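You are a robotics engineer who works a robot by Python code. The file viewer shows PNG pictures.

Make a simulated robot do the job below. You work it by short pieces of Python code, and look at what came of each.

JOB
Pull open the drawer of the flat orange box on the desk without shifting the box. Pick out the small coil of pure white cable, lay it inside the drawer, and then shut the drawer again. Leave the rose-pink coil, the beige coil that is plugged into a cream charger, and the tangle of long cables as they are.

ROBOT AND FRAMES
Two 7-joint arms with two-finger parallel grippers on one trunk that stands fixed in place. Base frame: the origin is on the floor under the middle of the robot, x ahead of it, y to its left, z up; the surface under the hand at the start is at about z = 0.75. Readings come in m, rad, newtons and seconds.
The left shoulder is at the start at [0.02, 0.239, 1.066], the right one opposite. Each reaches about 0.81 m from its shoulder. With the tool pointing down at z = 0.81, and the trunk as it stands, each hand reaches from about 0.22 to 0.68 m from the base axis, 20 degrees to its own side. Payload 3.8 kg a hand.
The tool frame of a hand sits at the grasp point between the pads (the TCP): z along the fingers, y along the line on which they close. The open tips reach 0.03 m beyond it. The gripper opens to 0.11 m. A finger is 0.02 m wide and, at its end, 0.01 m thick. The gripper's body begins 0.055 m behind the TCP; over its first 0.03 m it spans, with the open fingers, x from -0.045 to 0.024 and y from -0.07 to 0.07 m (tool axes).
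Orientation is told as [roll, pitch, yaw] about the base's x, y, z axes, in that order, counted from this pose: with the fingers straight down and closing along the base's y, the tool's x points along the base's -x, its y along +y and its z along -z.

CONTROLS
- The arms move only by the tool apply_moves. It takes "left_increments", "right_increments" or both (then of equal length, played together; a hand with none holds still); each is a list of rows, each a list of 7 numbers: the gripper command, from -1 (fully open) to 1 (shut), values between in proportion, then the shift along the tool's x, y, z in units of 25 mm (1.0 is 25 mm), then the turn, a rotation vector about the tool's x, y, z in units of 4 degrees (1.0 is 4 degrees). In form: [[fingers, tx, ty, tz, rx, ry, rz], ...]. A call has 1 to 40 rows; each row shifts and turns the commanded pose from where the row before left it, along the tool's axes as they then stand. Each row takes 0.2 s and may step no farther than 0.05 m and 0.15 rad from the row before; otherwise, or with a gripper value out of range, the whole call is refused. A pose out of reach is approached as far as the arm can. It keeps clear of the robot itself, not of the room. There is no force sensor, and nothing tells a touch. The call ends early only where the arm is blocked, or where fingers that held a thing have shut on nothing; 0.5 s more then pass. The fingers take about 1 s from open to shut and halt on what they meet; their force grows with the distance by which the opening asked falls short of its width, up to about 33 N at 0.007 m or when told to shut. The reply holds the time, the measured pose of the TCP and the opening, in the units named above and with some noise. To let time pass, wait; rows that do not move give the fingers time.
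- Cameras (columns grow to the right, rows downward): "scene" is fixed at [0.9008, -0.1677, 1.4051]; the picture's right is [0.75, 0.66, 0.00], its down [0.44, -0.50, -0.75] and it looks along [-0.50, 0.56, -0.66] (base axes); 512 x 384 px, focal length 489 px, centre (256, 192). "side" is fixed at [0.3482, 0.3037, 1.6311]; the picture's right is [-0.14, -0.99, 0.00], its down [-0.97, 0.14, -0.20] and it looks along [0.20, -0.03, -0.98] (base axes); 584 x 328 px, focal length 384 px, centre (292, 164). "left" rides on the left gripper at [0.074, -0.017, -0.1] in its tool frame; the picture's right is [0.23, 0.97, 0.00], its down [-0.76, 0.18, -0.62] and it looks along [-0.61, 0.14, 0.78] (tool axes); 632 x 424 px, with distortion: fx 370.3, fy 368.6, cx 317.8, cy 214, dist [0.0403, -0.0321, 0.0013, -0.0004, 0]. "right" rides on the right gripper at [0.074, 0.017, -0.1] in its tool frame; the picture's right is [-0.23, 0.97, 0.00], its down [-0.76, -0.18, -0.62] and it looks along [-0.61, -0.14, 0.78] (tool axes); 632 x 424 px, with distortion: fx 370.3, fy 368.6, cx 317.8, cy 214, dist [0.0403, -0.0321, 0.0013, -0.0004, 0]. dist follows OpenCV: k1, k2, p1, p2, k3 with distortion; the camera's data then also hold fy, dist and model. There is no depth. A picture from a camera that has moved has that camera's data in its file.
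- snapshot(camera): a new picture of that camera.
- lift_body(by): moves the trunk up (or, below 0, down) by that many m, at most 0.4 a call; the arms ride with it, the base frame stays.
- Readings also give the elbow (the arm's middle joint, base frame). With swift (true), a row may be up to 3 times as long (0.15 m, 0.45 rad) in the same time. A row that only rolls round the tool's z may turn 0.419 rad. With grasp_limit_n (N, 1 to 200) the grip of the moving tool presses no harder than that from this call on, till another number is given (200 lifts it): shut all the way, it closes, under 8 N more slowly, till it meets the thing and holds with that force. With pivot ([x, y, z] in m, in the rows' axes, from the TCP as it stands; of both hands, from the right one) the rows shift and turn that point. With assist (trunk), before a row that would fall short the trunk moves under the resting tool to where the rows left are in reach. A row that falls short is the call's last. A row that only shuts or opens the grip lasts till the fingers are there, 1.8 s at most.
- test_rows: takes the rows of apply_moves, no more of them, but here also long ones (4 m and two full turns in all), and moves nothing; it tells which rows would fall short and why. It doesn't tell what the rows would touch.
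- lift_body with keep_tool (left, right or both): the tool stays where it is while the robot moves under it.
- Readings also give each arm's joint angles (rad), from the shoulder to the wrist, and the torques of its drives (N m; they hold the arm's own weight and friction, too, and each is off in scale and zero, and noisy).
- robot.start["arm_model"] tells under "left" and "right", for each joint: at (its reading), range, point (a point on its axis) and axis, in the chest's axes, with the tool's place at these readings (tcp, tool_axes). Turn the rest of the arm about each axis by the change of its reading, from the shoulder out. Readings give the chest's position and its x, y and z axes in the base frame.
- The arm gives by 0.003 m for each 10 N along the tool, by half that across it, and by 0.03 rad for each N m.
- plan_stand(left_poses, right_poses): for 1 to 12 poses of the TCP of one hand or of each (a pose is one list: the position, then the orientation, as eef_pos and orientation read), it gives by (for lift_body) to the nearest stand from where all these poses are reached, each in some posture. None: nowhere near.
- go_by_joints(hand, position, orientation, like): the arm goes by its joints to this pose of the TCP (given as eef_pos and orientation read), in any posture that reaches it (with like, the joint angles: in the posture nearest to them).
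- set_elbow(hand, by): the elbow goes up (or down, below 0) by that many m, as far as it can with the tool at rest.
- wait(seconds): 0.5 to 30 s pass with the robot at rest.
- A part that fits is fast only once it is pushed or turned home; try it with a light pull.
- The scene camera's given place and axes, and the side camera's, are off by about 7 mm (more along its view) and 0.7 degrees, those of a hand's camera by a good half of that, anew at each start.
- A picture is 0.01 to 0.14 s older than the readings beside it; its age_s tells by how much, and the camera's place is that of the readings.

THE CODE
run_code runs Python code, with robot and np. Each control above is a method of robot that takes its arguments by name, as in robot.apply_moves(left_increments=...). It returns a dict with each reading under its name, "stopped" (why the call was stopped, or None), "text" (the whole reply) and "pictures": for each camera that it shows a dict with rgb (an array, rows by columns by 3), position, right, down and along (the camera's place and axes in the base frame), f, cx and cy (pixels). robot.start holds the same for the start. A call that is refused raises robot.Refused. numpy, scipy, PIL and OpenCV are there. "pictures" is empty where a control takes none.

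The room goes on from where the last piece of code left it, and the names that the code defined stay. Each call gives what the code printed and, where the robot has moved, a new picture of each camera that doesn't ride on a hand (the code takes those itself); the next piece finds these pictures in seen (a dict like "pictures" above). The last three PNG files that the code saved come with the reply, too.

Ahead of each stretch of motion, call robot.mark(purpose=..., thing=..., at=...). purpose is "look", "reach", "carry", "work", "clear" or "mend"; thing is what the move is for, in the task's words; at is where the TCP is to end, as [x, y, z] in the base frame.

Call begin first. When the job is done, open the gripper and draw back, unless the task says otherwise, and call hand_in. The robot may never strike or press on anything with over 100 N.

Request:
begin()

```text
The code runs in /workdir/runs/start0.
time: 0.0
left_eef_pos: [0.3177, 0.4254, 1.0389]
left_orientation: [0.0, 0.0, -0.001]
left_finger_gap: 0.1098
left_joint angles: [0.052, 1.944, 0.223, 1.991, 2.025, -1.656, 0.473]
left_joint torques: [5.13, 13.98, 5.22, -1.74, 0.01, 0.01, 0.03]
left_elbow: [0.0424, 0.5374, 1.1911]
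right_eef_pos: [0.4583, 0.0509, 0.942]
right_orientation: [0.001, -0.001, 0.0]
right_finger_gap: 0.1099
right_joint angles: [1.424, -0.024, -1.136, 1.3, 1.295, -1.946, 1.239]
right_joint torques: [17.32, -1.32, 6.18, 2.05, 0.0, -0.08, 0.02]
right_elbow: [0.3409, -0.2053, 1.0322]
trunk travel left (down, up): [-0.162, 0.408]
chest position: [0.0003, -0.0008, 1.0654]
chest axes: [[1.0, -0.0002, 0.0], [0.0002, 1.0, 0.0], [0.0, 0.0, 1.0]]
at 0 s; pictures: scene, side
```

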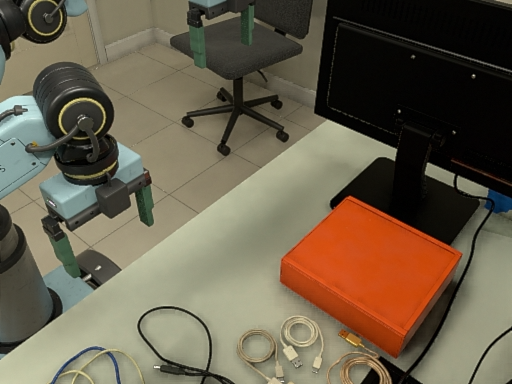

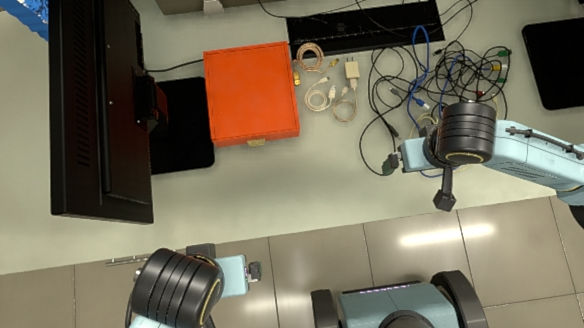

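```python
from PIL import Image
import cv2
print(robot.start.keys())
print(robot.start['arm_model'])
P={}
for c in ['scene','side','left','right']:
    r=robot.snapshot(camera=c)
    P[c]=r['pictures'][c]
    print(c,{k:v for k,v in P[c].items() if k!='rgb'})
def crop(pic,box,s,name):
    im=Image.fromarray(pic['rgb']).crop(box)
    im=im.resize((int(im.width*s),int(im.height*s)),Image.BICUBIC)
    im.save(name)
crop(P['side'],(180,20,400,180),5,'a.png')
crop(P['scene'],(220,180,480,384),4,'b.png')
Image.fromarray(np.vstack([P['left']['rgb'],P['right']['rgb']])).save('c.png')
```

```text
dict_keys(['stopped', 'text', 'time', 'left_eef_pos', 'left_orientation', 'left_finger_gap', 'left_joint angles', 'left_joint torques', 'left_elbow', 'right_eef_pos', 'right_orientation', 'right_finger_gap', 'right_joint angles', 'right_joint torques', 'right_elbow', 'trunk travel left (down, up)', 'chest position', 'chest axes', 'pictures', 'arm_model'])
{'left': {'at': [0.05184, 1.9443, 0.2227, 1.99107, 2.02511, -1.65579, 0.47246], 'range': [[-1.15192, 2.96706], [-0.40143, 2.56563], [-2.56563, 2.56563], [0.03491, 2.51327], [-2.86234, 2.86234], [-2.00713, 2.00713], [-3.00197, 3.00197]], 'point': [[0.02, 0.1698, 0.0], [0.02, 0.2388, 0.0], [0.0182, 0.3289, 0.0352], [0.0424, 0.5366, 0.1251], [0.138, 0.5176, 0.1461], [0.3176, 0.4258, 0.1633], [0.3176, 0.4258, 0.1083]], 'axis': [[0.0, -1.0, 0.0], [0.9987, 0.0, 0.0518], [0.0189, -0.931, -0.3645], [0.2677, 0.3559, -0.8953], [-0.8872, 0.4534, -0.085], [-0.4551, -0.8905, 0.0001], [-0.0001, 0.0001, 1.0]], 'slides': [False, False, False, False, False, False, False], 'tcp': [0.3176, 0.4258, -0.0267], 'tool_axes': [[-1.0, 0.0, -0.0001], [0.0, 1.0, -0.0001], [0.0001, -0.0001, -1.0]]}, 'right': {'at': [1.42454, -0.02409, -1.13534, 1.30027, 1.29538, -1.94587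, 1.23901], 'range': [[-1.15192, 2.96706], [-0.40143, 2.56563], [-2.56563, 2.56563], [0.03491, 2.51327], [-2.86234, 2.86234], [-2.00713, 2.00713], [-3.00197, 3.00197]], 'point': [[0.02, -0.1698, 0.0], [0.02, -0.2388, 0.0], [0.1157, -0.2365, -0.0141], [0.34, -0.2042, -0.0345], [0.3967, -0.1269, -0.0071], [0.458, 0.0511, 0.067], [0.458, 0.0511, 0.012]], 'axis': [[0.0, -1.0, 0.0], [-0.1458, 0.0, -0.9893], [0.989, 0.0241, -0.1457], [0.1422, -0.4217, 0.8955], [0.3027, 0.8799, 0.3662], [0.9456, -0.3254, 0.0003], [0.0002, -0.0002, -1.0]], 'slides': [False, False, False, False, False, False, False], 'tcp': [0.458, 0.0511, -0.123], 'tool_axes': [[-1.0, -0.0004, -0.0002], [-0.0004, 1.0, -0.0002], [0.0002, -0.0002, -1.0]]}}
scene {'position': array([ 0.9008, -0.1677,  1.4051]), 'right': array([0.7499, 0.6616, 0.    ]), 'down': array([ 0.4372, -0.4956, -0.7505]), 'along': array([-0.4965,  0.5628, -0.6608]), 'f': 489.0, 'cx': 256.0, 'cy': 192.0, 'age_s': 0.132}
side {'position': array([0.3482, 0.3037, 1.6311]), 'right': array([-0.1434, -0.9897,  0.    ]), 'down': array([-0.9702,  0.1406, -0.1974]), 'along': array([ 0.1953, -0.0283, -0.9803]), 'f': 384.4, 'cx': 292.0, 'cy': 164.0, 'age_s': 0.103}
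left {'position': array([0.2442, 0.4081, 1.1377]), 'right': array([-2.253e-01,  9.743e-01, -4.000e-04]), 'down': array([0.7621, 0.1764, 0.6229]), 'along': array([ 0.607 ,  0.14  , -0.7822]), 'f': 370.3, 'cx': 317.8, 'cy': 214.0, 'fy': 368.6, 'dist': array([ 0.0403, -0.0321,  0.0013, -0.0004,  0.    ]), 'model': 'radial', 'age_s': 0.103}
right {'position': array([0.3832, 0.068 , 1.0422]), 'right': array([ 2.265e-01,  9.740e-01, -4.000e-04]), 'down': array([ 0.7621, -0.177 ,  0.6227]), 'along': array([ 0.6065, -0.1413, -0.7824]), 'f': 370.3, 'cx': 317.8, 'cy': 214.0, 'fy': 368.6, 'dist': array([ 0.0403, -0.0321,  0.0013, -0.0004,  0.    ]), 'model': 'radial', 'age_s': 0.12}
at 0 s; pictures: a.png, b.png, c.png
```

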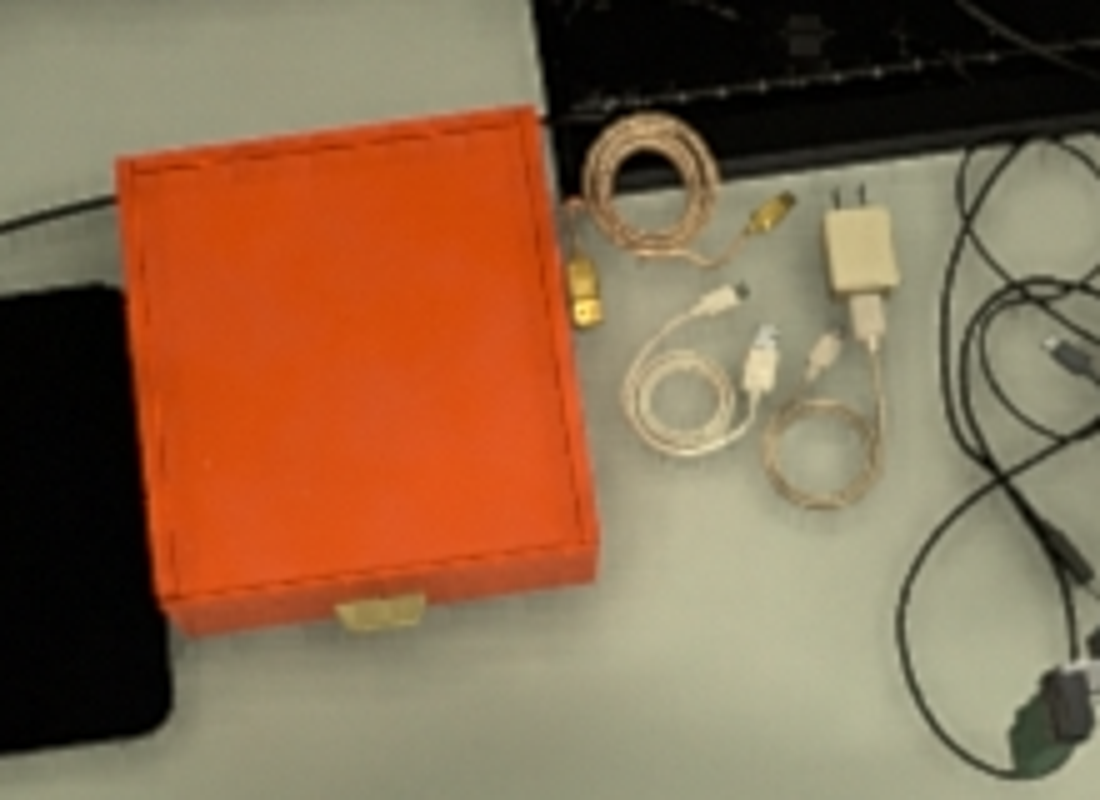

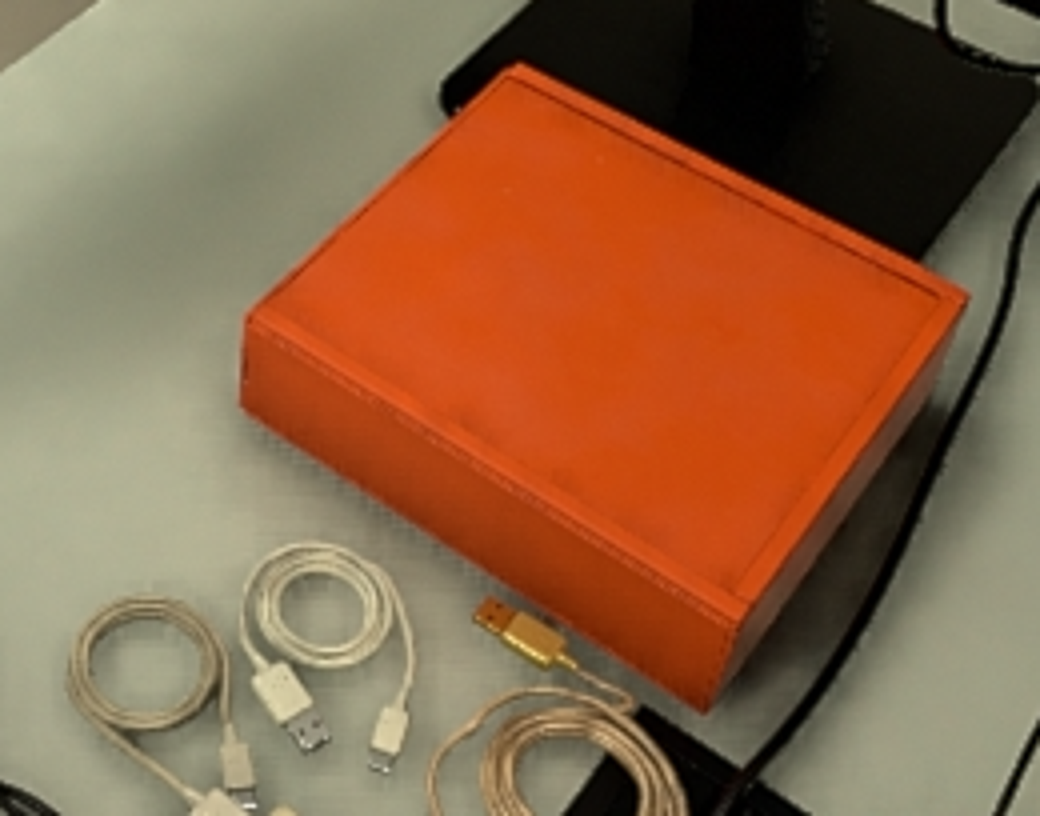

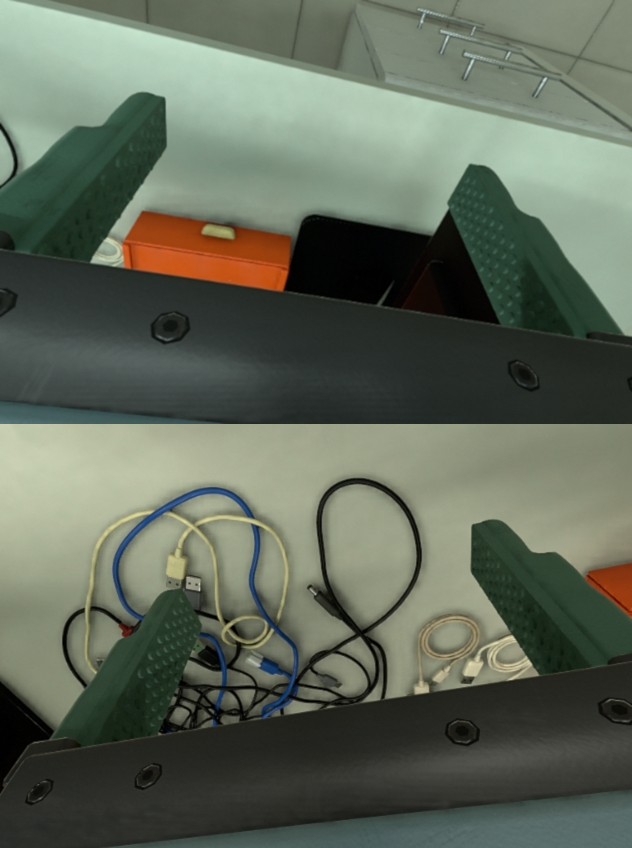

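```python
from scipy.spatial.transform import Rotation as Rot
np.set_printoptions(precision=4,suppress=True)
def ray(p,u,v):
    if 'dist' in p:
        K=np.array([[p['f'],0,p['cx']],[0,p['fy'],p['cy']],[0,0,1]])
        x,y=cv2.undistortPoints(np.array([[[u,v]]],float),K,np.array(p['dist']))[0,0]
    else:
        x,y=(u-p['cx'])/p['f'],(v-p['cy'])/p['f']
    d=np.array(p['right'])*x+np.array(p['down'])*y+np.array(p['along'])
    return np.array(p['position']),d/np.linalg.norm(d)
def onz(p,u,v,z):
    o,d=ray(p,u,v); return o+d*(z-o[2])/d[2]
def proj(p,X):
    d=np.array(X)-p['position']; c=np.array([d@p['right'],d@p['down'],d@p['along']])
    if 'dist' in p:
        K=np.array([[p['f'],0,p['cx']],[0,p['fy'],p['cy']],[0,0,1]])
        return cv2.projectPoints(c[None],np.zeros(3),np.zeros(3),K,np.array(p['dist']))[0][0,0]
    return np.array([p['cx']+p['f']*c[0]/c[2],p['cy']+p['f']*c[1]/c[2]])
def tri(*obs):
    A=np.zeros((3,3));b=np.zeros(3);rs=[]
    for p,u,v in obs:
        o,d=ray(p,u,v);M=np.eye(3)-np.outer(d,d);A+=M;b+=M@o;rs.append((o,M))
    X=np.linalg.solve(A,b)
    return X,[round(float(np.linalg.norm(M@(X-o))),4) for o,M in rs]
S=lambda x,y:(P['side'],180+x/5-.5,20+y/5-.5)
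C=lambda x,y:(P['scene'],220+x/4-.5,180+y/4-.5)
print('FL top',tri(S(162,603),C(518,62)))
print('FR top',tri(S(598,543),C(247,315)))
print('BR top',tri(S(535,104),C(745,615)))
print('BL top',tri(S(117,159),C(969,295)))
print('FR bot',tri(S(595,580),C(241,405)))
print('white ctr',tri(S(685,400),C(323,612)))
print('beige ctr',tri(S(822,453),C(148,660)))
print('usbA',tri(S(762,368),C(283,692)))
print('usbc',tri(S(718,300),C(389,732)))
crop(P['left'],(100,180,320,310),5,'a.png')
crop(P['right'],(400,120,632,300),5,'b.png')
crop(P['side'],(230,120,290,160),16,'c.png')
```

```text
FL top (array([0.5885, 0.4456, 0.8116]), [0.0018, 0.0018])
FR top (array([0.5893, 0.2506, 0.8062]), [0.0026, 0.0026])
BR top (array([0.8048, 0.2516, 0.8119]), [0.0015, 0.0015])
BL top (array([0.8024, 0.4449, 0.8127]), [0.001, 0.001])
FR bot (array([0.5885, 0.251 , 0.7478]), [0.0027, 0.0027])
white ctr (array([0.6735, 0.1951, 0.7451]), [0.0015, 0.0015])
beige ctr (array([0.6371, 0.1342, 0.7465]), [0.0012, 0.0012])
usbA (array([0.6837, 0.1563, 0.7482]), [0.0008, 0.0008])
usbc (array([0.7223, 0.1711, 0.7456]), [0.0014, 0.0014])
at 0 s; pictures: a.png, b.png, c.png
```

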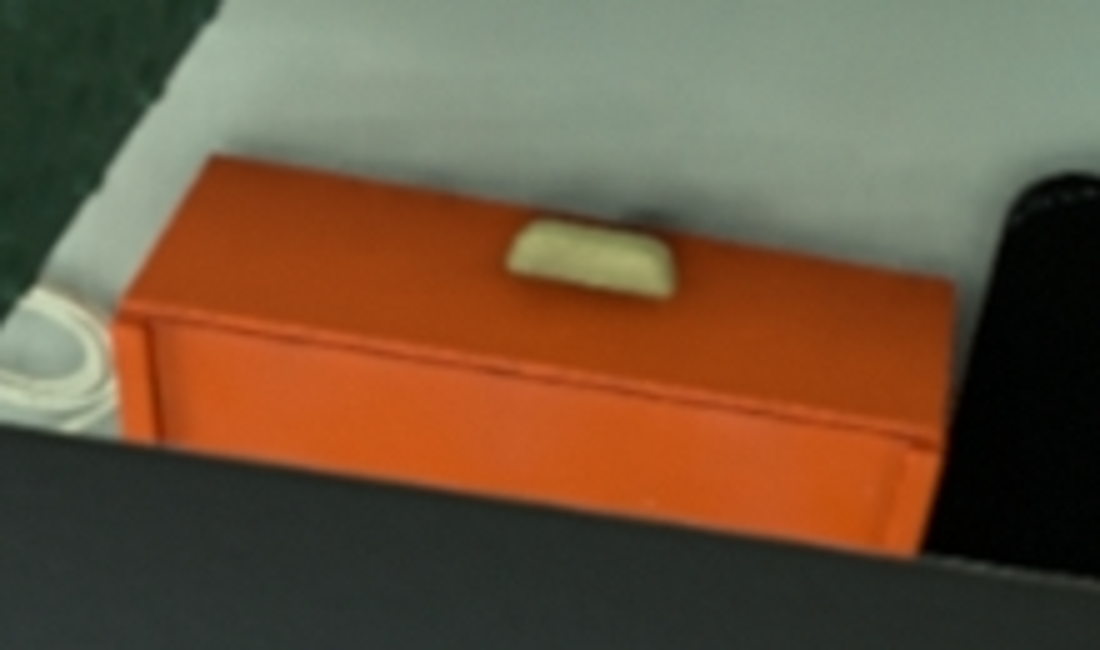

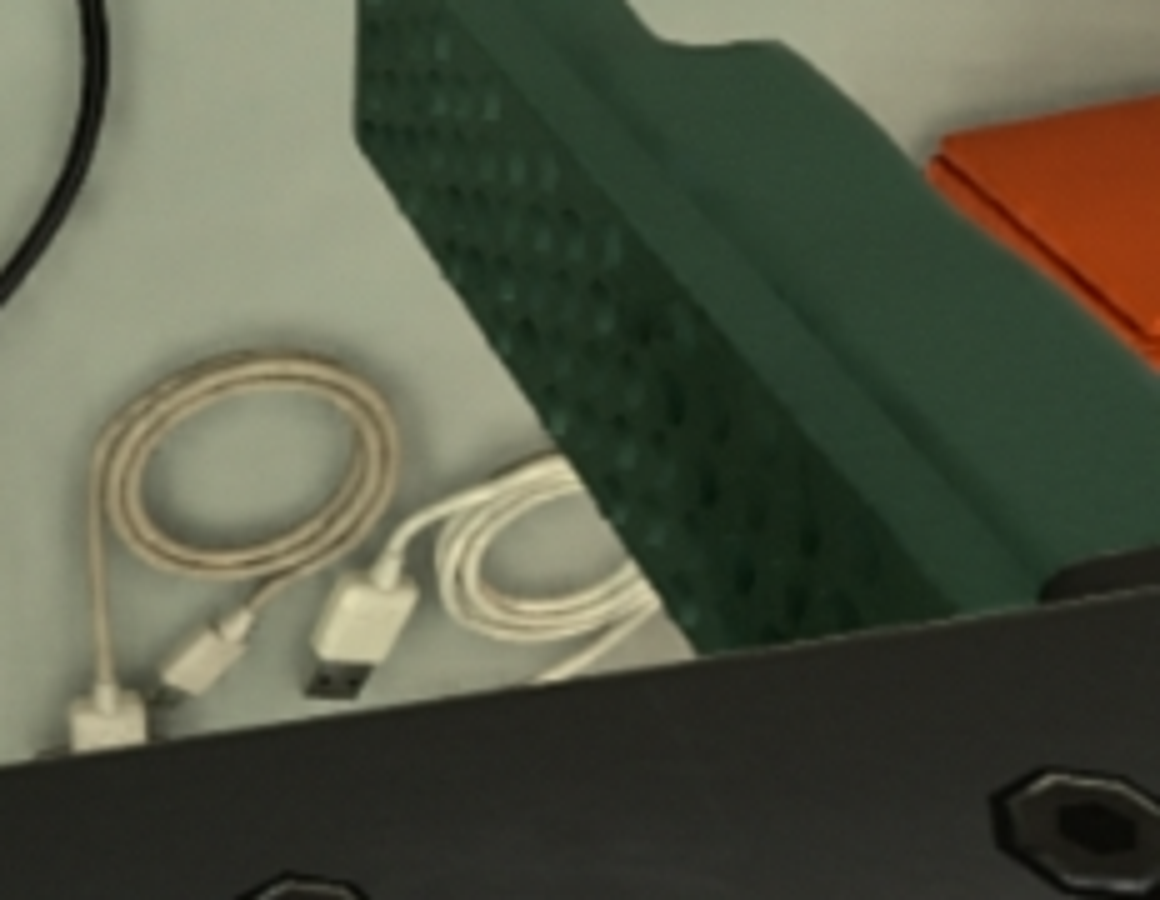

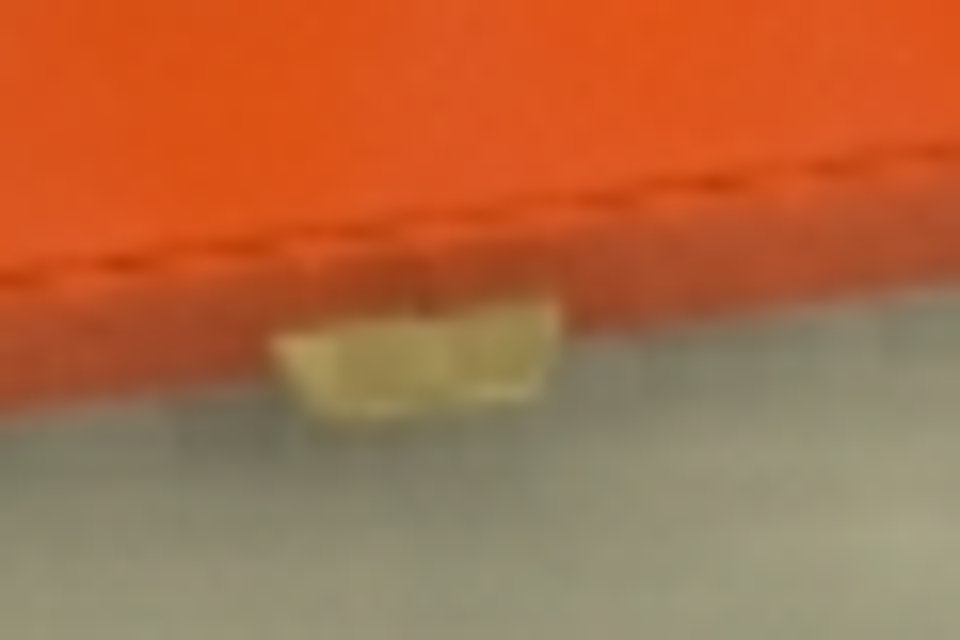

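```python
L=lambda x,y:(P['left'],100+x/5-.5,180+y/5-.5)
R=lambda x,y:(P['right'],400+x/5-.5,120+y/5-.5)
S2=lambda x,y:(P['side'],230+x/16-.5,120+y/16-.5)
print('FR top',tri(S(598,543),C(247,315),L(122,302)))
print('FL top',tri(S(162,603),C(518,62),L(945,437)))
print('FR bot',tri(S(595,580),C(241,405),L(213,155),R(945,137)))
print('FR bot hands',tri(L(213,155),R(945,137)))
print('FL bot',tri(S(190,636),L(955,283)))
print('h base R',tri(S2(562,298),L(505,268)))
print('h base L',tri(S2(272,340),L(675,298)))
print('h tip R',tri(S2(540,400),L(535,220)))
print('h tip L',tri(S2(322,422),L(665,238)))
print('beige',tri(S(822,453),C(148,660),R(250,465)))
print('usbA',tri(S(762,368),C(283,692),R(365,615)))
# monitor
for uv in [(52,214),(153,222),(138,0),(48,0),(150,120)]:
    print(uv,[onz(P['side'],*uv,z) for z in (0.85,1.0,1.2)])
print('mon low corner',tri((P['side'],153,222),(P['scene'],315,112)))
print('base corner',tri((P['side'],213,165),(P['scene'],331,205)))
crop(P['side'],(0,0,584,328),2,'a.png');crop(P['scene'],(0,0,512,384),2,'b.png')
```

```text
FR top (array([0.5897, 0.2504, 0.8076]), [0.0024, 0.003, 0.001])
FL top (array([0.5886, 0.4473, 0.8113]), [0.0014, 0.0029, 0.0025])
FR bot (array([0.5876, 0.2528, 0.7532]), [0.0014, 0.0063, 0.0011, 0.0064])
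FR bot hands (array([0.5818, 0.2549, 0.7609]), [0.0001, 0.0001])
FL bot (array([0.5896, 0.4473, 0.7529]), [0.0015, 0.0015])
h base R (array([0.5867, 0.3325, 0.7796]), [0.0, 0.0])
h base L (array([0.5865, 0.3751, 0.7803]), [0.0008, 0.0008])
h tip R (array([0.5738, 0.338 , 0.7737]), [0.0002, 0.0002])
h tip L (array([0.5763, 0.37  , 0.7694]), [0.0005, 0.0005])
beige (array([0.6367, 0.1375, 0.7493]), [0.0019, 0.005, 0.0066])
usbA (array([0.683 , 0.1598, 0.7507]), [0.0024, 0.0048, 0.0069])
(52, 214) [array([0.4714, 0.7757, 0.85  ]), array([0.4477, 0.6851, 1.    ]), array([0.4162, 0.5642, 1.2   ])]
(153, 222) [array([0.4261, 0.575 , 0.85  ]), array([0.4112, 0.5229, 1.    ]), array([0.3912, 0.4534, 1.2   ])]
(138, 0) [array([0.9293, 0.5724, 0.85  ]), array([0.8177, 0.5208, 1.    ]), array([0.6689, 0.452 , 1.2   ])]
(48, 0) [array([0.9586, 0.7744, 0.85  ]), array([0.8414, 0.684 , 1.    ]), array([0.6851, 0.5635, 1.2   ])]
(150, 120) [array([0.6413, 0.5657, 0.85  ]), array([0.585 , 0.5154, 1.    ]), array([0.5099, 0.4483, 1.2   ])]
mon low corner (array([0.4215, 0.5668, 0.8629]), [0.0048, 0.0048])
base corner (array([0.5463, 0.4598, 0.7508]), [0.0018, 0.0018])
at 0 s; pictures: a.png, b.png
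```

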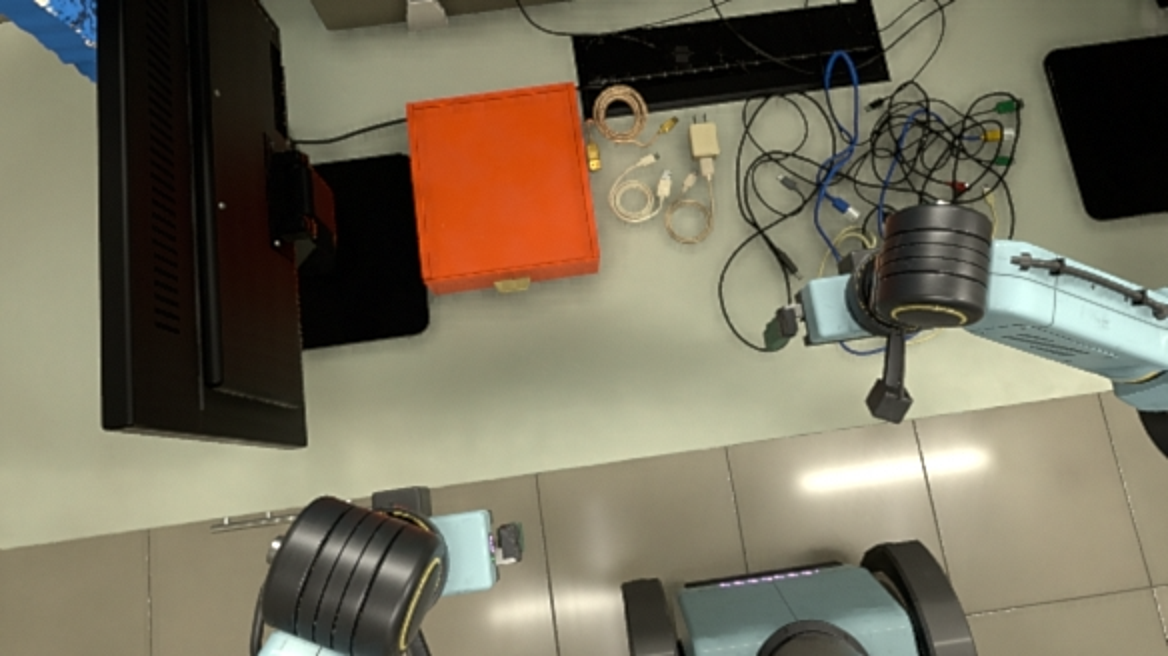

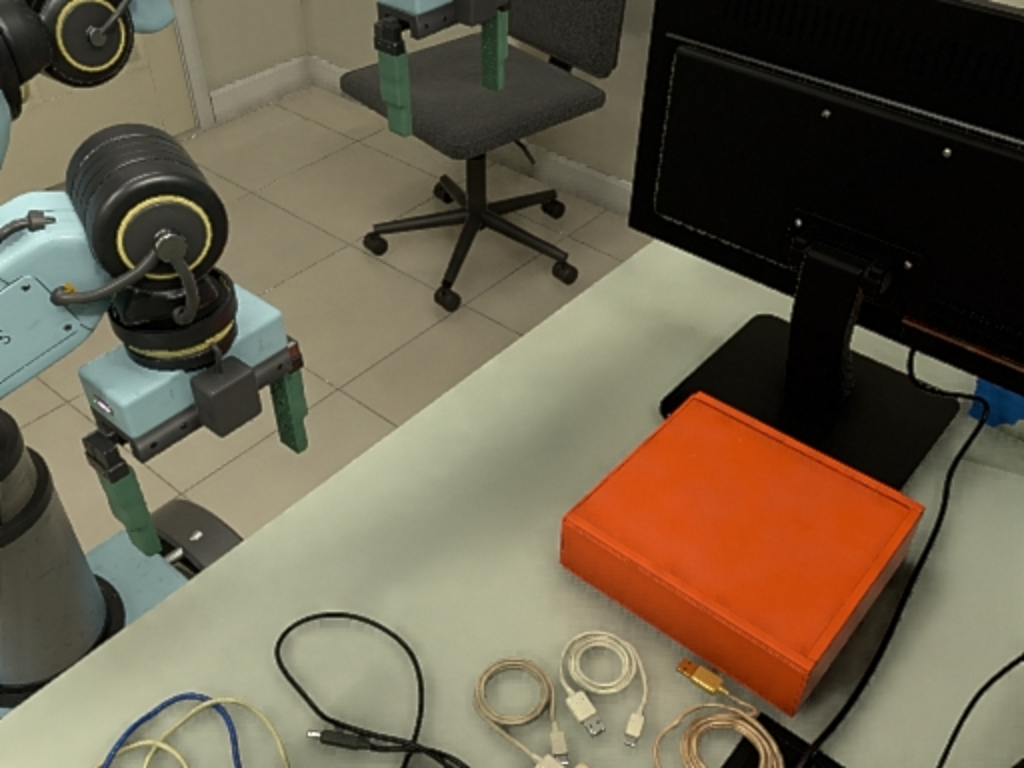

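```python
from scipy.spatial.transform import Slerp
from scipy.interpolate import CubicSpline
R0=np.diag([-1.,1,-1])
def Rof(rpy): return Rot.from_euler('xyz',rpy).as_matrix()@R0
def rpy_of(Rm): return Rot.from_matrix(Rm@R0).as_euler('xyz')
def g_of(gap): return float(np.clip(1-gap/0.055,-1,1))
st=robot.start
def cur(): return np.array(st['left_eef_pos']),Rof(st['left_orientation'])
def rows_from(poses,p,Rm):
    rows=[]
    for q,Q,g in poses:
        t=Rm.T@(q-p)/0.025; r=np.degrees(Rot.from_matrix(Rm.T@Q).as_rotvec())/4
        rows.append([float(g),*map(float,t),*map(float,r)]); p,Rm=q,Q
    return rows
def ease(n):
    t=np.arange(1,n+1)/n; return t*t*(3-2*t)
def bez(pts,s):
    pts=[np.array(x,float) for x in pts]
    while len(pts)>1: pts=[a*(1-s)+b*s for a,b in zip(pts[:-1],pts[1:])]
    return pts[0]
def path(pts,Q,g0,g1,n,start=None):
    p,Rm=start or cur()
    sl=Slerp([0,1],Rot.from_matrix([Rm,Q]))
    poses=[(bez([p]+list(pts),s),sl(s).as_matrix(),g0+(g1-g0)*s) for s in ease(n)]
    return rows_from(poses,p,Rm)
def run(rows,**k):
    global st
    st=robot.apply_moves(left_increments=rows,**k)
    print({k:st[k] for k in ['stopped','time','left_eef_pos','left_orientation','left_finger_gap','left_elbow','left_joint angles','left_joint torques','chest position']})
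    return st
d=np.radians
rows=path([[0.50,0.36,0.95],[0.553,0.351,0.845]],Rof([0,d(-10),0]),-1,g_of(0.068),13)
print(robot.test_rows(left_increments=rows)['text'])
for pit in (0,-8,-12,-16,-20):
    print(pit,robot.plan_stand(left_poses=[[0.673+0.03*np.sin(d(pit)),0.195,0.782,0,d(pit),0],[0.46,0.351,0.79,0,d(-10),0]])['text'])
```

```text
every row is in reach
0 by: None
-8 by: None
-12 by: None
-16 by: None
-20 by: -0.1
at 0 s; pictures: scene, side
```

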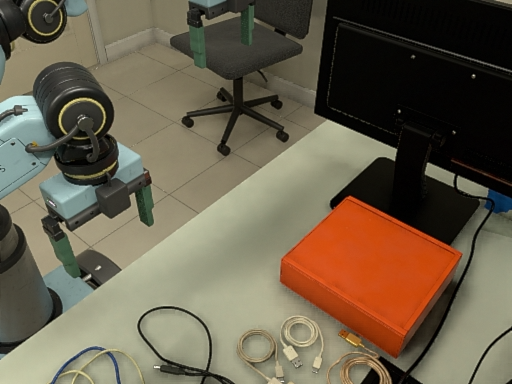

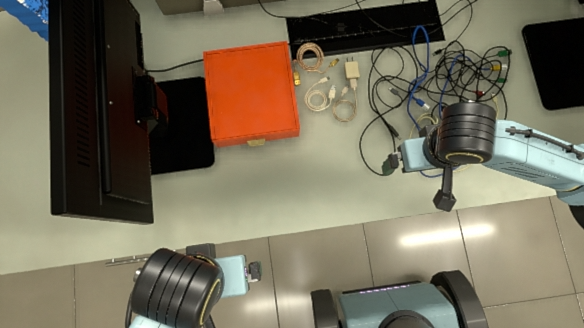

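```python
def Rt(tilt,yaw): return Rof([0,d(-tilt),d(yaw)])
for yaw in (0,-20,-35,20):
  for pit in (15,20,25,30,35,40):
    Q=Rt(pit,yaw); q=np.array([0.673,0.195,0.755])-Q[:,2]*0.03
    a=robot.plan_stand(left_poses=[[*map(float,q),*map(float,rpy_of(Q))]])['text']
    rr=rows_from([(np.array([0.5,0.35,0.9]),Rt(10,0),0),(q+[0,0,0.08],Q,0),(q,Q,0)],*cur())
    print(yaw,pit,a,'|',robot.test_rows(left_increments=rr)['text'][:260])
```

```text
0 15 by: None | left hand would fall short: row 2, 3 (row 2: joint 1, 2 at its end (1 is at the shoulder); short by 0.114 m and 0.035 rad; another posture of the arm reaches the last pose; with assist the robot looks for a place from which the rows are in reach)
0 20 by: -0.1 | left hand would fall short: row 2, 3 (row 2: joint 1, 2 at its end (1 is at the shoulder); short by 0.104 m and 0.07 rad; another posture of the arm reaches the last pose; with assist the robot looks for a place from which the rows are in reach)
0 25 by: -0.1 | left hand would fall short: row 2, 3 (row 2: joint 1, 2 at its end (1 is at the shoulder); short by 0.095 m and 0.105 rad; another posture of the arm reaches the last pose; with assist the robot looks for a place from which the rows are in reach)
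0 30 by: -0.1 | left hand would fall short: row 2, 3 (row 2: joint 1, 2 at its end (1 is at the shoulder); short by 0.086 m and 0.122 rad; another posture of the arm reaches the last pose; with assist the robot looks for a place from which the rows are in reach)
0 35 by: -0.1 | left hand would fall short: row 2, 3 (row 2: joint 1, 2 at its end (1 is at the shoulder); short by 0.077 m and 0.14 rad; another posture of the arm reaches the last pose; with assist the robot looks for a place from which the rows are in reach)
0 40 by: -0.1 | left hand would fall short: row 2, 3 (row 2: joint 1, 2 at its end (1 is at the shoulder); short by 0.068 m and 0.157 rad; another posture of the arm reaches the last pose; with assist the robot looks for a place from which the rows are in reach)
-20 15 by: None | left hand would fall short: row 2, 3 (row 2: joint 1, 2 at its end (1 is at the shoulder); short by 0.11 m and 0.175 rad; another posture of the arm reaches the last pose; with assist the robot looks for a place from which the rows are in reach)
-20 20 by: -0.1 | left hand would fall short: row 2, 3 (row 2: joint 1, 2 at its end (1 is at the shoulder); short by 0.099 m and 0.175 rad; another posture of the arm reaches the last pose; with assist the robot looks for a place from which the rows are in reach)
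-20 25 by: -0.1 | left hand would fall short: row 2, 3 (row 2: joint 1, 2 at its end (1 is at the shoulder); short by 0.087 m and 0.157 rad; another posture of the arm reaches the last pose; with assist the robot looks for a place from which the rows are in reach)
-20 30 by: -0.1 | left hand would fall short: row 2, 3 (row 2: joint 1, 2 at its end (1 is at the shoulder); short by 0.075 m and 0.175 rad; another posture of the arm reaches the last pose; with assist the robot looks for a place from which the rows are in reach)
-20 35 by: -0.1 | left hand would fall short: row 2, 3 (row 2: joint 1, 2 at its end (1 is at the shoulder); short by 0.062 m and 0.14 rad; another posture of the arm reaches the last pose; with assist the robot looks for a place from which the rows are in reach)
-20 40 by: -0.1 | left hand would fall short: row 2, 3 (row 2: joint 1, 2 at its end (1 is at the shoulder); short by 0.051 m and 0.14 rad; another posture of the arm reaches the last pose; with assist the robot looks for a place from which the rows are in reach)
-35 15 by: None | left hand would fall short: row 2, 3 (row 2: joint 1, 2 at its end (1 is at the shoulder); short by 0.109 m and 0.297 rad; another posture of the arm reaches the last pose; with assist the robot looks for a place from which the rows are in reach)
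-35 20 by: -0.1 | left hand would fall short: row 2, 3 (row 2: joint 1, 2 at its end (1 is at the shoulder); short by 0.097 m and 0.279 rad; another posture of the arm reaches the last pose; with assist the robot looks for a place from which the rows are in reach)
-35 25 by: -0.1 | left hand would fall short: row 2, 3 (row 2: joint 1, 2 at its end (1 is at the shoulder); short by 0.085 m and 0.262 rad; another posture of the arm reaches the last pose; with assist the robot looks for a place from which the rows are in reach)
-35 30 by: -0.1 | left hand would fall short: row 2, 3 (row 2: joint 1, 2 at its end (1 is at the shoulder); short by 0.073 m and 0.227 rad; another posture of the arm reaches the last pose; with assist the robot looks for a place from which the rows are in reach)
-35 35 by: -0.1 | left hand would fall short: row 2, 3 (row 2: joint 1, 2 at its end (1 is at the shoulder); short by 0.06 m and 0.209 rad; another posture of the arm reaches the last pose; with assist the robot looks for a place from which the rows are in reach)
-35 40 by: -0.1 | left hand would fall short: row 2, 3 (row 2: joint 1, 2 at its end (1 is at the shoulder); short by 0.047 m and 0.175 rad; another posture of the arm reaches the last pose; with assist the robot looks for a place from which the rows are in reach)
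20 15 by: None | left hand would fall short: row 2, 3 (row 2: joint 1, 2 at its end (1 is at the shoulder); short by 0.12 m and 0.175 rad; another posture of the arm reaches the last pose; with assist the robot looks for a place from which the rows are in reach)
20 20 by: -0.1 | left hand would fall short: row 2, 3 (row 2: joint 1, 2 at its end (1 is at the shoulder); short by 0.114 m and 0.192 rad; another posture of the arm reaches the last pose; with assist the robot looks for a place from which the rows are in reach)
20 25 by: -0.1 | left hand would fall short: row 2, 3 (row 2: joint 1, 2 at its end (1 is at the shoulder); short by 0.107 m and 0.209 rad; another posture of the arm reaches the last pose; with assist the robot looks for a place from which the rows are in reach)
20 30 by: -0.1 | left hand would fall short: row 2, 3 (row 2: joint 1, 2 at its end (1 is at the shoulder); short by 0.101 m and 0.209 rad; another posture of the arm reaches the last pose; with assist the robot looks for a place from which the rows are in reach)
20 35 by: -0.1 | left hand would fall short: row 2, 3 (row 2: joint 1, 2 at its end (1 is at the shoulder); short by 0.096 m and 0.244 rad; another posture of the arm reaches the last pose; with assist the robot looks for a place from which the rows are in reach)
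20 40 by: -0.1 | left hand would fall short: row 2, 3 (row 2: joint 1, 2 at its end (1 is at the shoulder); short by 0.093 m and 0.244 rad; another posture of the arm reaches the last pose; with assist the robot looks for a place from which the rows are in reach)
at 0 s; pictures: scene, side
```

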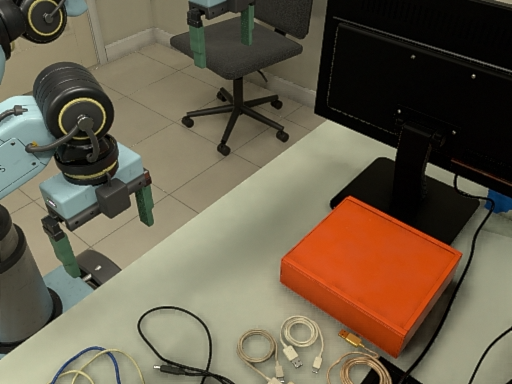

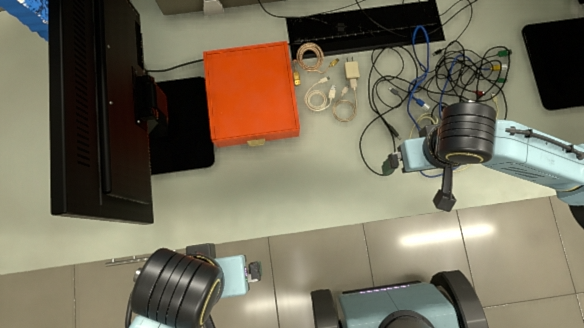

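```python
from scipy.optimize import least_squares
AM=robot.start['arm_model']; CH=np.array(robot.start['chest position'])
def fk(q,side='left',ch=None):
    m=AM[side]; Rm=np.eye(3); t=np.zeros(3); pts=[]
    ch=CH if ch is None else ch
    for i in range(7):
        a=np.array(m['axis'][i]); a/=np.linalg.norm(a); p=np.array(m['point'][i])
        pts.append(Rm@p+t+ch)
        r=Rot.from_rotvec(a*(q[i]-m['at'][i])).as_matrix()
        t=t+Rm@(p-r@p); Rm=Rm@r
    return Rm@np.array(m['tcp'])+t+ch, Rm@np.array(m['tool_axes']).T, np.array(pts)
lo,hi=np.array(AM['left']['range']).T
def ik(p,Q,q0,w=0.003,ch=None,ez=None):
    def f(q):
        a,B,pts=fk(q,ch=ch)
        r=[a-p,0.3*Rot.from_matrix(B@Q.T).as_rotvec(),w*(q-q0)]
        if ez is not None: r.append([0.1*(pts[3][2]-ez)])
        return np.concatenate(r)
    s=least_squares(f,np.clip(q0,lo+.03,hi-.03),bounds=(lo+.02,hi-.02))
    a,B,pts=fk(s.x,ch=ch)
    return s.x,np.linalg.norm(a-p),pts
qg=np.array([1.2,0.6,1.2,1.0,1.9,-1.6,0.0])
for name,p,Q in [('pre',[0.553,0.351,0.845],Rt(10,0)),('handle',[0.572,0.351,0.79],Rt(10,0)),('open',[0.45,0.351,0.79],Rt(10,0)),('coil15',[0.665,0.195,0.784],Rt(15,0)),('coil20',[0.663,0.195,0.783],Rt(20,0)),('coil25',[0.66,0.195,0.782],Rt(25,0)),('coil30',[0.658,0.195,0.781],Rt(30,0))]:
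  for ez in (0.98,1.03,1.08):
    q,e,pts=ik(np.array(p),Q,qg,ez=ez); print(name,ez,q,round(e,4),pts[3],pts[5])
```

```text
pre 0.98 [ 1.0843  0.7845 -0.872   1.3954  1.0922 -1.6682  0.4247] 0.0001 [0.2451 0.4498 0.9681] [0.5201 0.351  1.0322]
pre 1.03 [ 1.2946  0.8658 -1.2361  1.3954  1.2919 -1.5041  0.4899] 0.0001 [0.2445 0.4655 1.0121] [0.5201 0.351  1.0322]
pre 1.08 [ 1.538   0.888  -1.6239  1.3954  1.4773 -1.338   0.5215] 0.0001 [0.2465 0.4695 1.0565] [0.5201 0.351  1.0322]
handle 0.98 [ 1.1048  0.7494 -1.0353  1.2466  1.121  -1.4873  0.3908] 0.0001 [0.2535 0.439  0.9651] [0.5391 0.351  0.9772]
handle 1.03 [ 1.3206  0.804  -1.4282  1.2467  1.3433 -1.3216  0.45  ] 0.0001 [0.2586 0.4499 1.0089] [0.5391 0.351  0.9772]
handle 1.08 [ 1.5534  0.794  -1.8358  1.2469  1.5675 -1.1476  0.4714] 0.0001 [0.2665 0.4479 1.0535] [0.5391 0.351  0.9773]
open 0.98 [ 0.8639  1.0756 -0.9422  1.8459  1.1581 -1.5017  0.6563] 0.0001 [0.1641 0.5104 0.9655] [0.4171 0.3511 0.9772]
open 1.03 [ 1.1549  1.1372 -1.3227  1.8459  1.2562 -1.3577  0.7116] 0.0001 [0.171  0.5185 1.0069] [0.4171 0.3511 0.9772]
open 1.08 [ 1.5087  1.1408 -1.7679  1.8457  1.3526 -1.2051  0.755 ] 0.0001 [0.1805 0.519  1.0497] [0.4171 0.351  0.9772]
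coil15 0.98 [ 1.1863  0.161  -0.8005  0.6679  0.7067 -1.405   0.3226] 0.0002 [0.3262 0.2688 0.9639] [0.6161 0.195  0.9676]
coil15 1.03 [ 1.3535  0.2457 -1.3977  0.6698  1.2362 -1.2408  0.4391] 0.0002 [0.3337 0.2882 1.0015] [0.616  0.195  0.9677]
coil15 1.08 [ 1.5153  0.2352 -1.9122  0.6756  1.6986 -1.0715  0.4615] 0.0004 [0.3393 0.286  1.0379] [0.6155 0.195  0.9678]
coil20 0.98 [ 1.1964  0.2891 -1.0613  0.8572  0.885  -1.3043  0.4803] 0.0001 [0.3201 0.3052 0.9632] [0.5982 0.195  0.9617]
coil20 1.03 [ 1.3755  0.338  -1.527   0.858   1.2551 -1.1365  0.5784] 0.0001 [0.3286 0.317  1.0059] [0.5981 0.195  0.9617]
coil20 1.08 [ 1.5478  0.31   -1.9641  0.8599  1.6167 -0.9593  0.6072] 0.0002 [0.3354 0.3103 1.0469] [0.5979 0.195  0.9618]
coil25 0.98 [ 1.1996  0.3747 -1.1862  1.005   0.9104 -1.2149  0.6031] 0.0001 [0.3133 0.3305 0.9633] [0.5799 0.195  0.9543]
coil25 1.03 [ 1.3839  0.4065 -1.5905  1.0053  1.1933 -1.0524  0.7055] 0.0001 [0.3227 0.3383 1.0077] [0.5798 0.195  0.9544]
coil25 1.08 [ 1.5629  0.3703 -1.9846  1.0061  1.4825 -0.8746  0.7573] 0.0002 [0.3306 0.3294 1.0512] [0.5797 0.195  0.9544]
coil30 0.98 [ 1.1983  0.4355 -1.2631  1.116   0.8748 -1.134   0.71  ] 0.0001 [0.307  0.3485 0.9631] [0.5631 0.195  0.9457]
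coil30 1.03 [ 1.3866  0.4564 -1.6354  1.1162  1.0997 -0.9799  0.8267] 0.0001 [0.3173 0.3536 1.0082] [0.5631 0.195  0.9457]
coil30 1.08 [ 1.5696  0.4144 -2.0033  1.1166  1.33   -0.807   0.9093] 0.0002 [0.3263 0.3432 1.0527] [0.5631 0.195  0.9458]
at 0 s; pictures: none, as the robot has not moved
```

```python
q0=np.array(robot.start['left_joint angles'])
for q1 in ([1.2946,0.8658,-1.2361,1.3954,1.2919,-1.5041,0.4899],[1.538,0.888,-1.6239,1.3954,1.4773,-1.338,0.5215]):
  for s in np.linspace(0,1,9):
    a,B,pts=fk(q0+(np.array(q1)-q0)*s); print(round(s,2),a,np.degrees(rpy_of(B)).round(0),pts[3],pts[4],pts[5])
print([onz(P['side'],52,214,z) for z in (1.15,1.2,1.25)])
print([onz(P['side'],u,v,0.75) for u,v in [(0,274),(300,233),(550,196)]])
```

```text
0.0 [0.3179 0.425  1.0388] [-0. -0.  0.] [0.0427 0.5358 1.1904] [0.1383 0.5168 1.2115] [0.3179 0.425  1.2288]
0.12 [0.3299 0.4621 1.0121] [-5. -3.  7.] [0.0333 0.551  1.1472] [0.1301 0.5457 1.1705] [0.3181 0.4773 1.2012]
0.25 [0.3464 0.4846 0.976 ] [-9. -4. 12.] [0.0373 0.5591 1.1031] [0.1344 0.5636 1.1253] [0.3267 0.5125 1.1629]
0.38 [0.3697 0.4903 0.9359] [-13.  -4.  15.] [0.0543 0.56   1.0624] [0.1518 0.5694 1.0813] [0.346  0.5279 1.1206]
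0.5 [0.4001 0.4798 0.8976] [-15.  -4.  15.] [0.0826 0.5536 1.0289] [0.1807 0.5633 1.0434] [0.3755 0.5228 1.081 ]
0.62 [0.4358 0.4557 0.8664] [-14.  -4.  14.] [0.1194 0.5404 1.0056] [0.2184 0.5461 1.0159] [0.4122 0.4988 1.0499]
0.75 [0.4745 0.4227 0.8459] [-12.  -5.  10.] [0.1612 0.5208 0.9947] [0.2607 0.5194 1.0015] [0.4516 0.459  1.031 ]
0.88 [0.5139 0.3861 0.8383] [-7. -7.  6.] [0.2042 0.4955 0.9969] [0.3033 0.4854 1.0012] [0.4888 0.408  1.0254]
1.0 [0.553  0.351  0.8451] [ -0. -10.  -0.] [0.2445 0.4655 1.0121] [0.3422 0.4461 1.0146] [0.5201 0.351  1.0322]
0.0 [0.3179 0.425  1.0388] [-0. -0.  0.] [0.0427 0.5358 1.1904] [0.1383 0.5168 1.2115] [0.3179 0.425  1.2288]
0.12 [0.3285 0.4603 1.0077] [-7. -2.  8.] [0.031  0.5511 1.147 ] [0.1282 0.547  1.1687] [0.3175 0.4808 1.1962]
0.25 [0.3454 0.4781 0.9671] [-12.  -3.  13.] [0.0349 0.5593 1.103 ] [0.1327 0.5648 1.1217] [0.3267 0.5159 1.1524]
0.38 [0.3704 0.477  0.9238] [-17.  -2.  16.] [0.0538 0.56   1.0636] [0.1521 0.5694 1.0772] [0.3482 0.5278 1.1056]
0.5 [0.4025 0.4591 0.8846] [-19.  -2.  16.] [0.0851 0.5536 1.0336] [0.1842 0.5614 1.0415] [0.3804 0.5171 1.0642]
0.62 [0.4389 0.43   0.8546] [-19.  -2.  14.] [0.1249 0.5406 1.0167] [0.2245 0.5426 1.0193] [0.4187 0.4874 1.0345]
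0.75 [0.4767 0.3971 0.8366] [-15.  -3.  10.] [0.1683 0.5215 1.015 ] [0.2678 0.5156 1.0132] [0.4574 0.445  1.0195]
0.88 [0.5146 0.3686 0.8327] [-9. -6.  5.] [0.2104 0.4975 1.0286] [0.309  0.4835 1.0233] [0.492  0.3972 1.0192]
1.0 [0.553  0.351  0.8451] [ -0. -10.  -0.] [0.2465 0.4695 1.0565] [0.3438 0.4492 1.0486] [0.5201 0.351  1.0322]
[array([0.4241, 0.5944, 1.15  ]), array([0.4162, 0.5642, 1.2   ]), array([0.4083, 0.534 , 1.25  ])]
[array([0.3708, 0.9527, 0.75  ]), array([0.364 , 0.2832, 0.75  ]), array([ 0.3644, -0.2982,  0.75  ])]
at 0 s; pictures: none, as the robot has not moved
```

```python
def mon_dist(X):
    l=np.array([0.41,0.555,0.85]);h=np.array([0.96,0.62,1.22])
    return np.linalg.norm(np.maximum(0,np.maximum(l-X,X-h)))
def clear(q):
    a,B,pts=fk(q)
    c=[mon_dist(a+B@np.array([x,y,z])) for x in (-0.05,0.025) for y in (-0.085,0.085) for z in (0.03,-0.055,-0.1)]
    c+= [mon_dist(pts[5])-0.075, mon_dist((pts[4]+pts[5])/2)-0.06]
    return min(c)
print('start',clear(q0))
for p in ([0.553,0.351,0.845],[0.50,0.351,0.89],[0.46,0.351,0.92],[0.44,0.351,0.94],[0.42,0.351,0.96],[0.40,0.36,0.98]):
  for ez in (0.95,1.0,1.05,1.1):
    q1,e,pts=ik(np.array(p),Rt(10,0),np.array([1.3,1.0,-1.3,1.7,1.3,-1.5,0.6]),ez=ez,w=0.001)
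    qs=[q0+(q1-q0)*s for s in np.linspace(0,1,21)]
    T=np.array([fk(q)[0] for q in qs])
    print(p,ez,q1.round(2),'clear',round(min(map(clear,qs)),3),'ymax',T[:,1].max().round(3),'len',np.linalg.norm(np.diff(T,axis=0),axis=1).sum().round(3),np.linalg.norm(T[-1]-T[0]).round(3))
```

```text
start 0.061611782854640224
[0.553, 0.351, 0.845] 0.95 [ 1.01  0.74 -0.74  1.4   1.   -1.73  0.39] clear -0.032 ymax 0.504 len 0.419 0.314
[0.553, 0.351, 0.845] 1.0 [ 1.23  0.85 -1.14  1.4   1.24 -1.55  0.48] clear -0.031 ymax 0.493 len 0.408 0.314
[0.553, 0.351, 0.845] 1.05 [ 1.5   0.89 -1.56  1.4   1.45 -1.36  0.52] clear -0.027 ymax 0.482 len 0.402 0.314
[0.553, 0.351, 0.845] 1.1 [ 1.77  0.85 -1.99  1.4   1.66 -1.17  0.52] clear -0.021 ymax 0.468 len 0.41 0.314
[0.5, 0.351, 0.89] 0.95 [ 0.95  0.83 -0.6   1.67  1.07 -1.9   0.5 ] clear 0.0 ymax 0.484 len 0.338 0.247
[0.5, 0.351, 0.89] 1.0 [ 1.16  0.97 -0.96  1.67  1.26 -1.71  0.58] clear 0.0 ymax 0.478 len 0.332 0.247
[0.5, 0.351, 0.89] 1.05 [ 1.46  1.03 -1.38  1.67  1.42 -1.53  0.62] clear 0.001 ymax 0.473 len 0.328 0.247
[0.5, 0.351, 0.89] 1.1 [ 1.79  1.03 -1.83  1.67  1.57 -1.35  0.64] clear 0.005 ymax 0.465 len 0.328 0.247
[0.46, 0.351, 0.92] 0.95 [ 0.91  0.9  -0.52  1.84  1.16 -1.99  0.59] clear 0.008 ymax 0.47 len 0.282 0.199
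[0.46, 0.351, 0.92] 1.0 [ 1.1   1.03 -0.82  1.84  1.31 -1.81  0.65] clear 0.011 ymax 0.467 len 0.278 0.199
[0.46, 0.351, 0.92] 1.05 [ 1.42  1.12 -1.25  1.84  1.44 -1.63  0.69] clear 0.014 ymax 0.465 len 0.277 0.199
[0.46, 0.351, 0.92] 1.1 [ 1.81  1.14 -1.74  1.84  1.57 -1.45  0.7 ] clear 0.02 ymax 0.461 len 0.278 0.199
[0.44, 0.351, 0.94] 0.95 [ 0.96  0.98 -0.56  1.91  1.26 -1.99  0.65] clear 0.02 ymax 0.463 len 0.252 0.174
[0.44, 0.351, 0.94] 1.0 [ 1.07  1.05 -0.73  1.91  1.34 -1.89  0.68] clear 0.022 ymax 0.462 len 0.25 0.174
[0.44, 0.351, 0.94] 1.05 [ 1.39  1.16 -1.16  1.91  1.47 -1.7   0.71] clear 0.025 ymax 0.461 len 0.25 0.174
[0.44, 0.351, 0.94] 1.1 [ 1.82  1.18 -1.68  1.91  1.58 -1.52  0.72] clear 0.03 ymax 0.458 len 0.253 0.174
[0.42, 0.351, 0.96] 0.95 [ 1.02  1.04 -0.59  1.97  1.36 -1.99  0.71] clear 0.033 ymax 0.457 len 0.223 0.149
[0.42, 0.351, 0.96] 1.0 [ 1.05  1.06 -0.64  1.97  1.38 -1.96  0.72] clear 0.033 ymax 0.457 len 0.223 0.149
[0.42, 0.351, 0.96] 1.05 [ 1.37  1.18 -1.06  1.97  1.5  -1.77  0.74] clear 0.036 ymax 0.456 len 0.224 0.149
[0.42, 0.351, 0.96] 1.1 [ 1.83  1.22 -1.62  1.97  1.61 -1.59  0.75] clear 0.038 ymax 0.456 len 0.23 0.149
[0.4, 0.36, 0.98] 0.95 [ 1.07  1.12 -0.6   2.02  1.45 -1.99  0.73] clear 0.042 ymax 0.453 len 0.19 0.12
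[0.4, 0.36, 0.98] 1.0 [ 1.07  1.12 -0.61  2.02  1.46 -1.99  0.73] clear 0.042 ymax 0.453 len 0.19 0.12
[0.4, 0.36, 0.98] 1.05 [ 1.33  1.22 -0.94  2.02  1.54 -1.84  0.75] clear 0.044 ymax 0.454 len 0.193 0.12
[0.4, 0.36, 0.98] 1.1 [ 1.85  1.28 -1.56  2.02  1.64 -1.65  0.74] clear 0.045 ymax 0.455 len 0.203 0.12
at 0 s; pictures: none, as the robot has not moved
```

```python
p=[0.405,0.325,0.955]
q1,e,pts=ik(np.array(p),Rt(8,0),np.array([1.3,1.0,-1.3,1.7,1.3,-1.5,0.6]),ez=1.06,w=0.001)
cl=min(clear(q0+(q1-q0)*s) for s in np.linspace(0,1,21)); print(q1,cl)
assert cl>0.045
robot.mark(purpose='reach',thing='drawer of the orange box',at=[0.553,0.351,0.845])
st=robot.go_by_joints(hand='left',position=p,orientation=[0,float(d(-8)),0],like=[float(x) for x in q1])
print(st['text'])
rows=path([[0.50,0.345,0.90],[0.553,0.351,0.845]],Rt(10,0),-1,g_of(0.068),8)
t=robot.test_rows(left_increments=rows)['text'];print(t)
if st['stopped'] is None and 'every row' in t:
    run(rows)
    H1=robot.snapshot(camera='left')['pictures']['left']; crop(H1,(0,0,632,424),2,'a.png')
```

```text
[ 1.4607  1.1703 -1.184   2.0352  1.5537 -1.7535  0.8444] 0.049163110526461266
time: 3.2
left_eef_pos: [0.4047, 0.3253, 0.9554]
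left_orientation: [-0.001, -0.14, 0.004]
left_finger_gap: 0.1098
left_joint angles: [1.395, 1.162, -1.115, 2.04, 1.532, -1.77, 0.848]
left_joint torques: [8.73, 3.65, 5.45, 0.33, -0.1, 0.16, -0.08]
left_elbow: [0.1695, 0.5235, 1.0554]
right_eef_pos: [0.458, 0.0509, 0.9421]
right_orientation: [0.001, -0.001, 0.0]
right_finger_gap: 0.1099
right_joint angles: [1.421, -0.023, -1.14, 1.302, 1.293, -1.941, 1.239]
right_joint torques: [17.76, -1.02, 6.6, 2.16, 0.13, -0.11, 0.03]
right_elbow: [0.3384, -0.2045, 1.0326]
trunk travel left (down, up): [-0.162, 0.408]
chest position: [-0.0007, -0.0003, 1.0691]
chest axes: [[1.0, 0.0, 0.0002], [0.0, 1.0, 0.0], [-0.0002, 0.0, 1.0]]
every row is in reach
{'stopped': None, 'time': 5.5, 'left_eef_pos': [0.5531, 0.3502, 0.844], 'left_orientation': [0.003, -0.177, -0.006], 'left_finger_gap': 0.0671, 'left_elbow': [0.2478, 0.464, 1.0113], 'left_joint angles': [1.302, 0.86, -1.251, 1.391, 1.293, -1.496, 0.489], 'left_joint torques': [13.06, 4.46, 5.47, 1.83, -0.14, 0.22, 0.03], 'chest position': [-0.0006, 0.0001, 1.0659]}
at 6 s; pictures: scene, side, a.png
```

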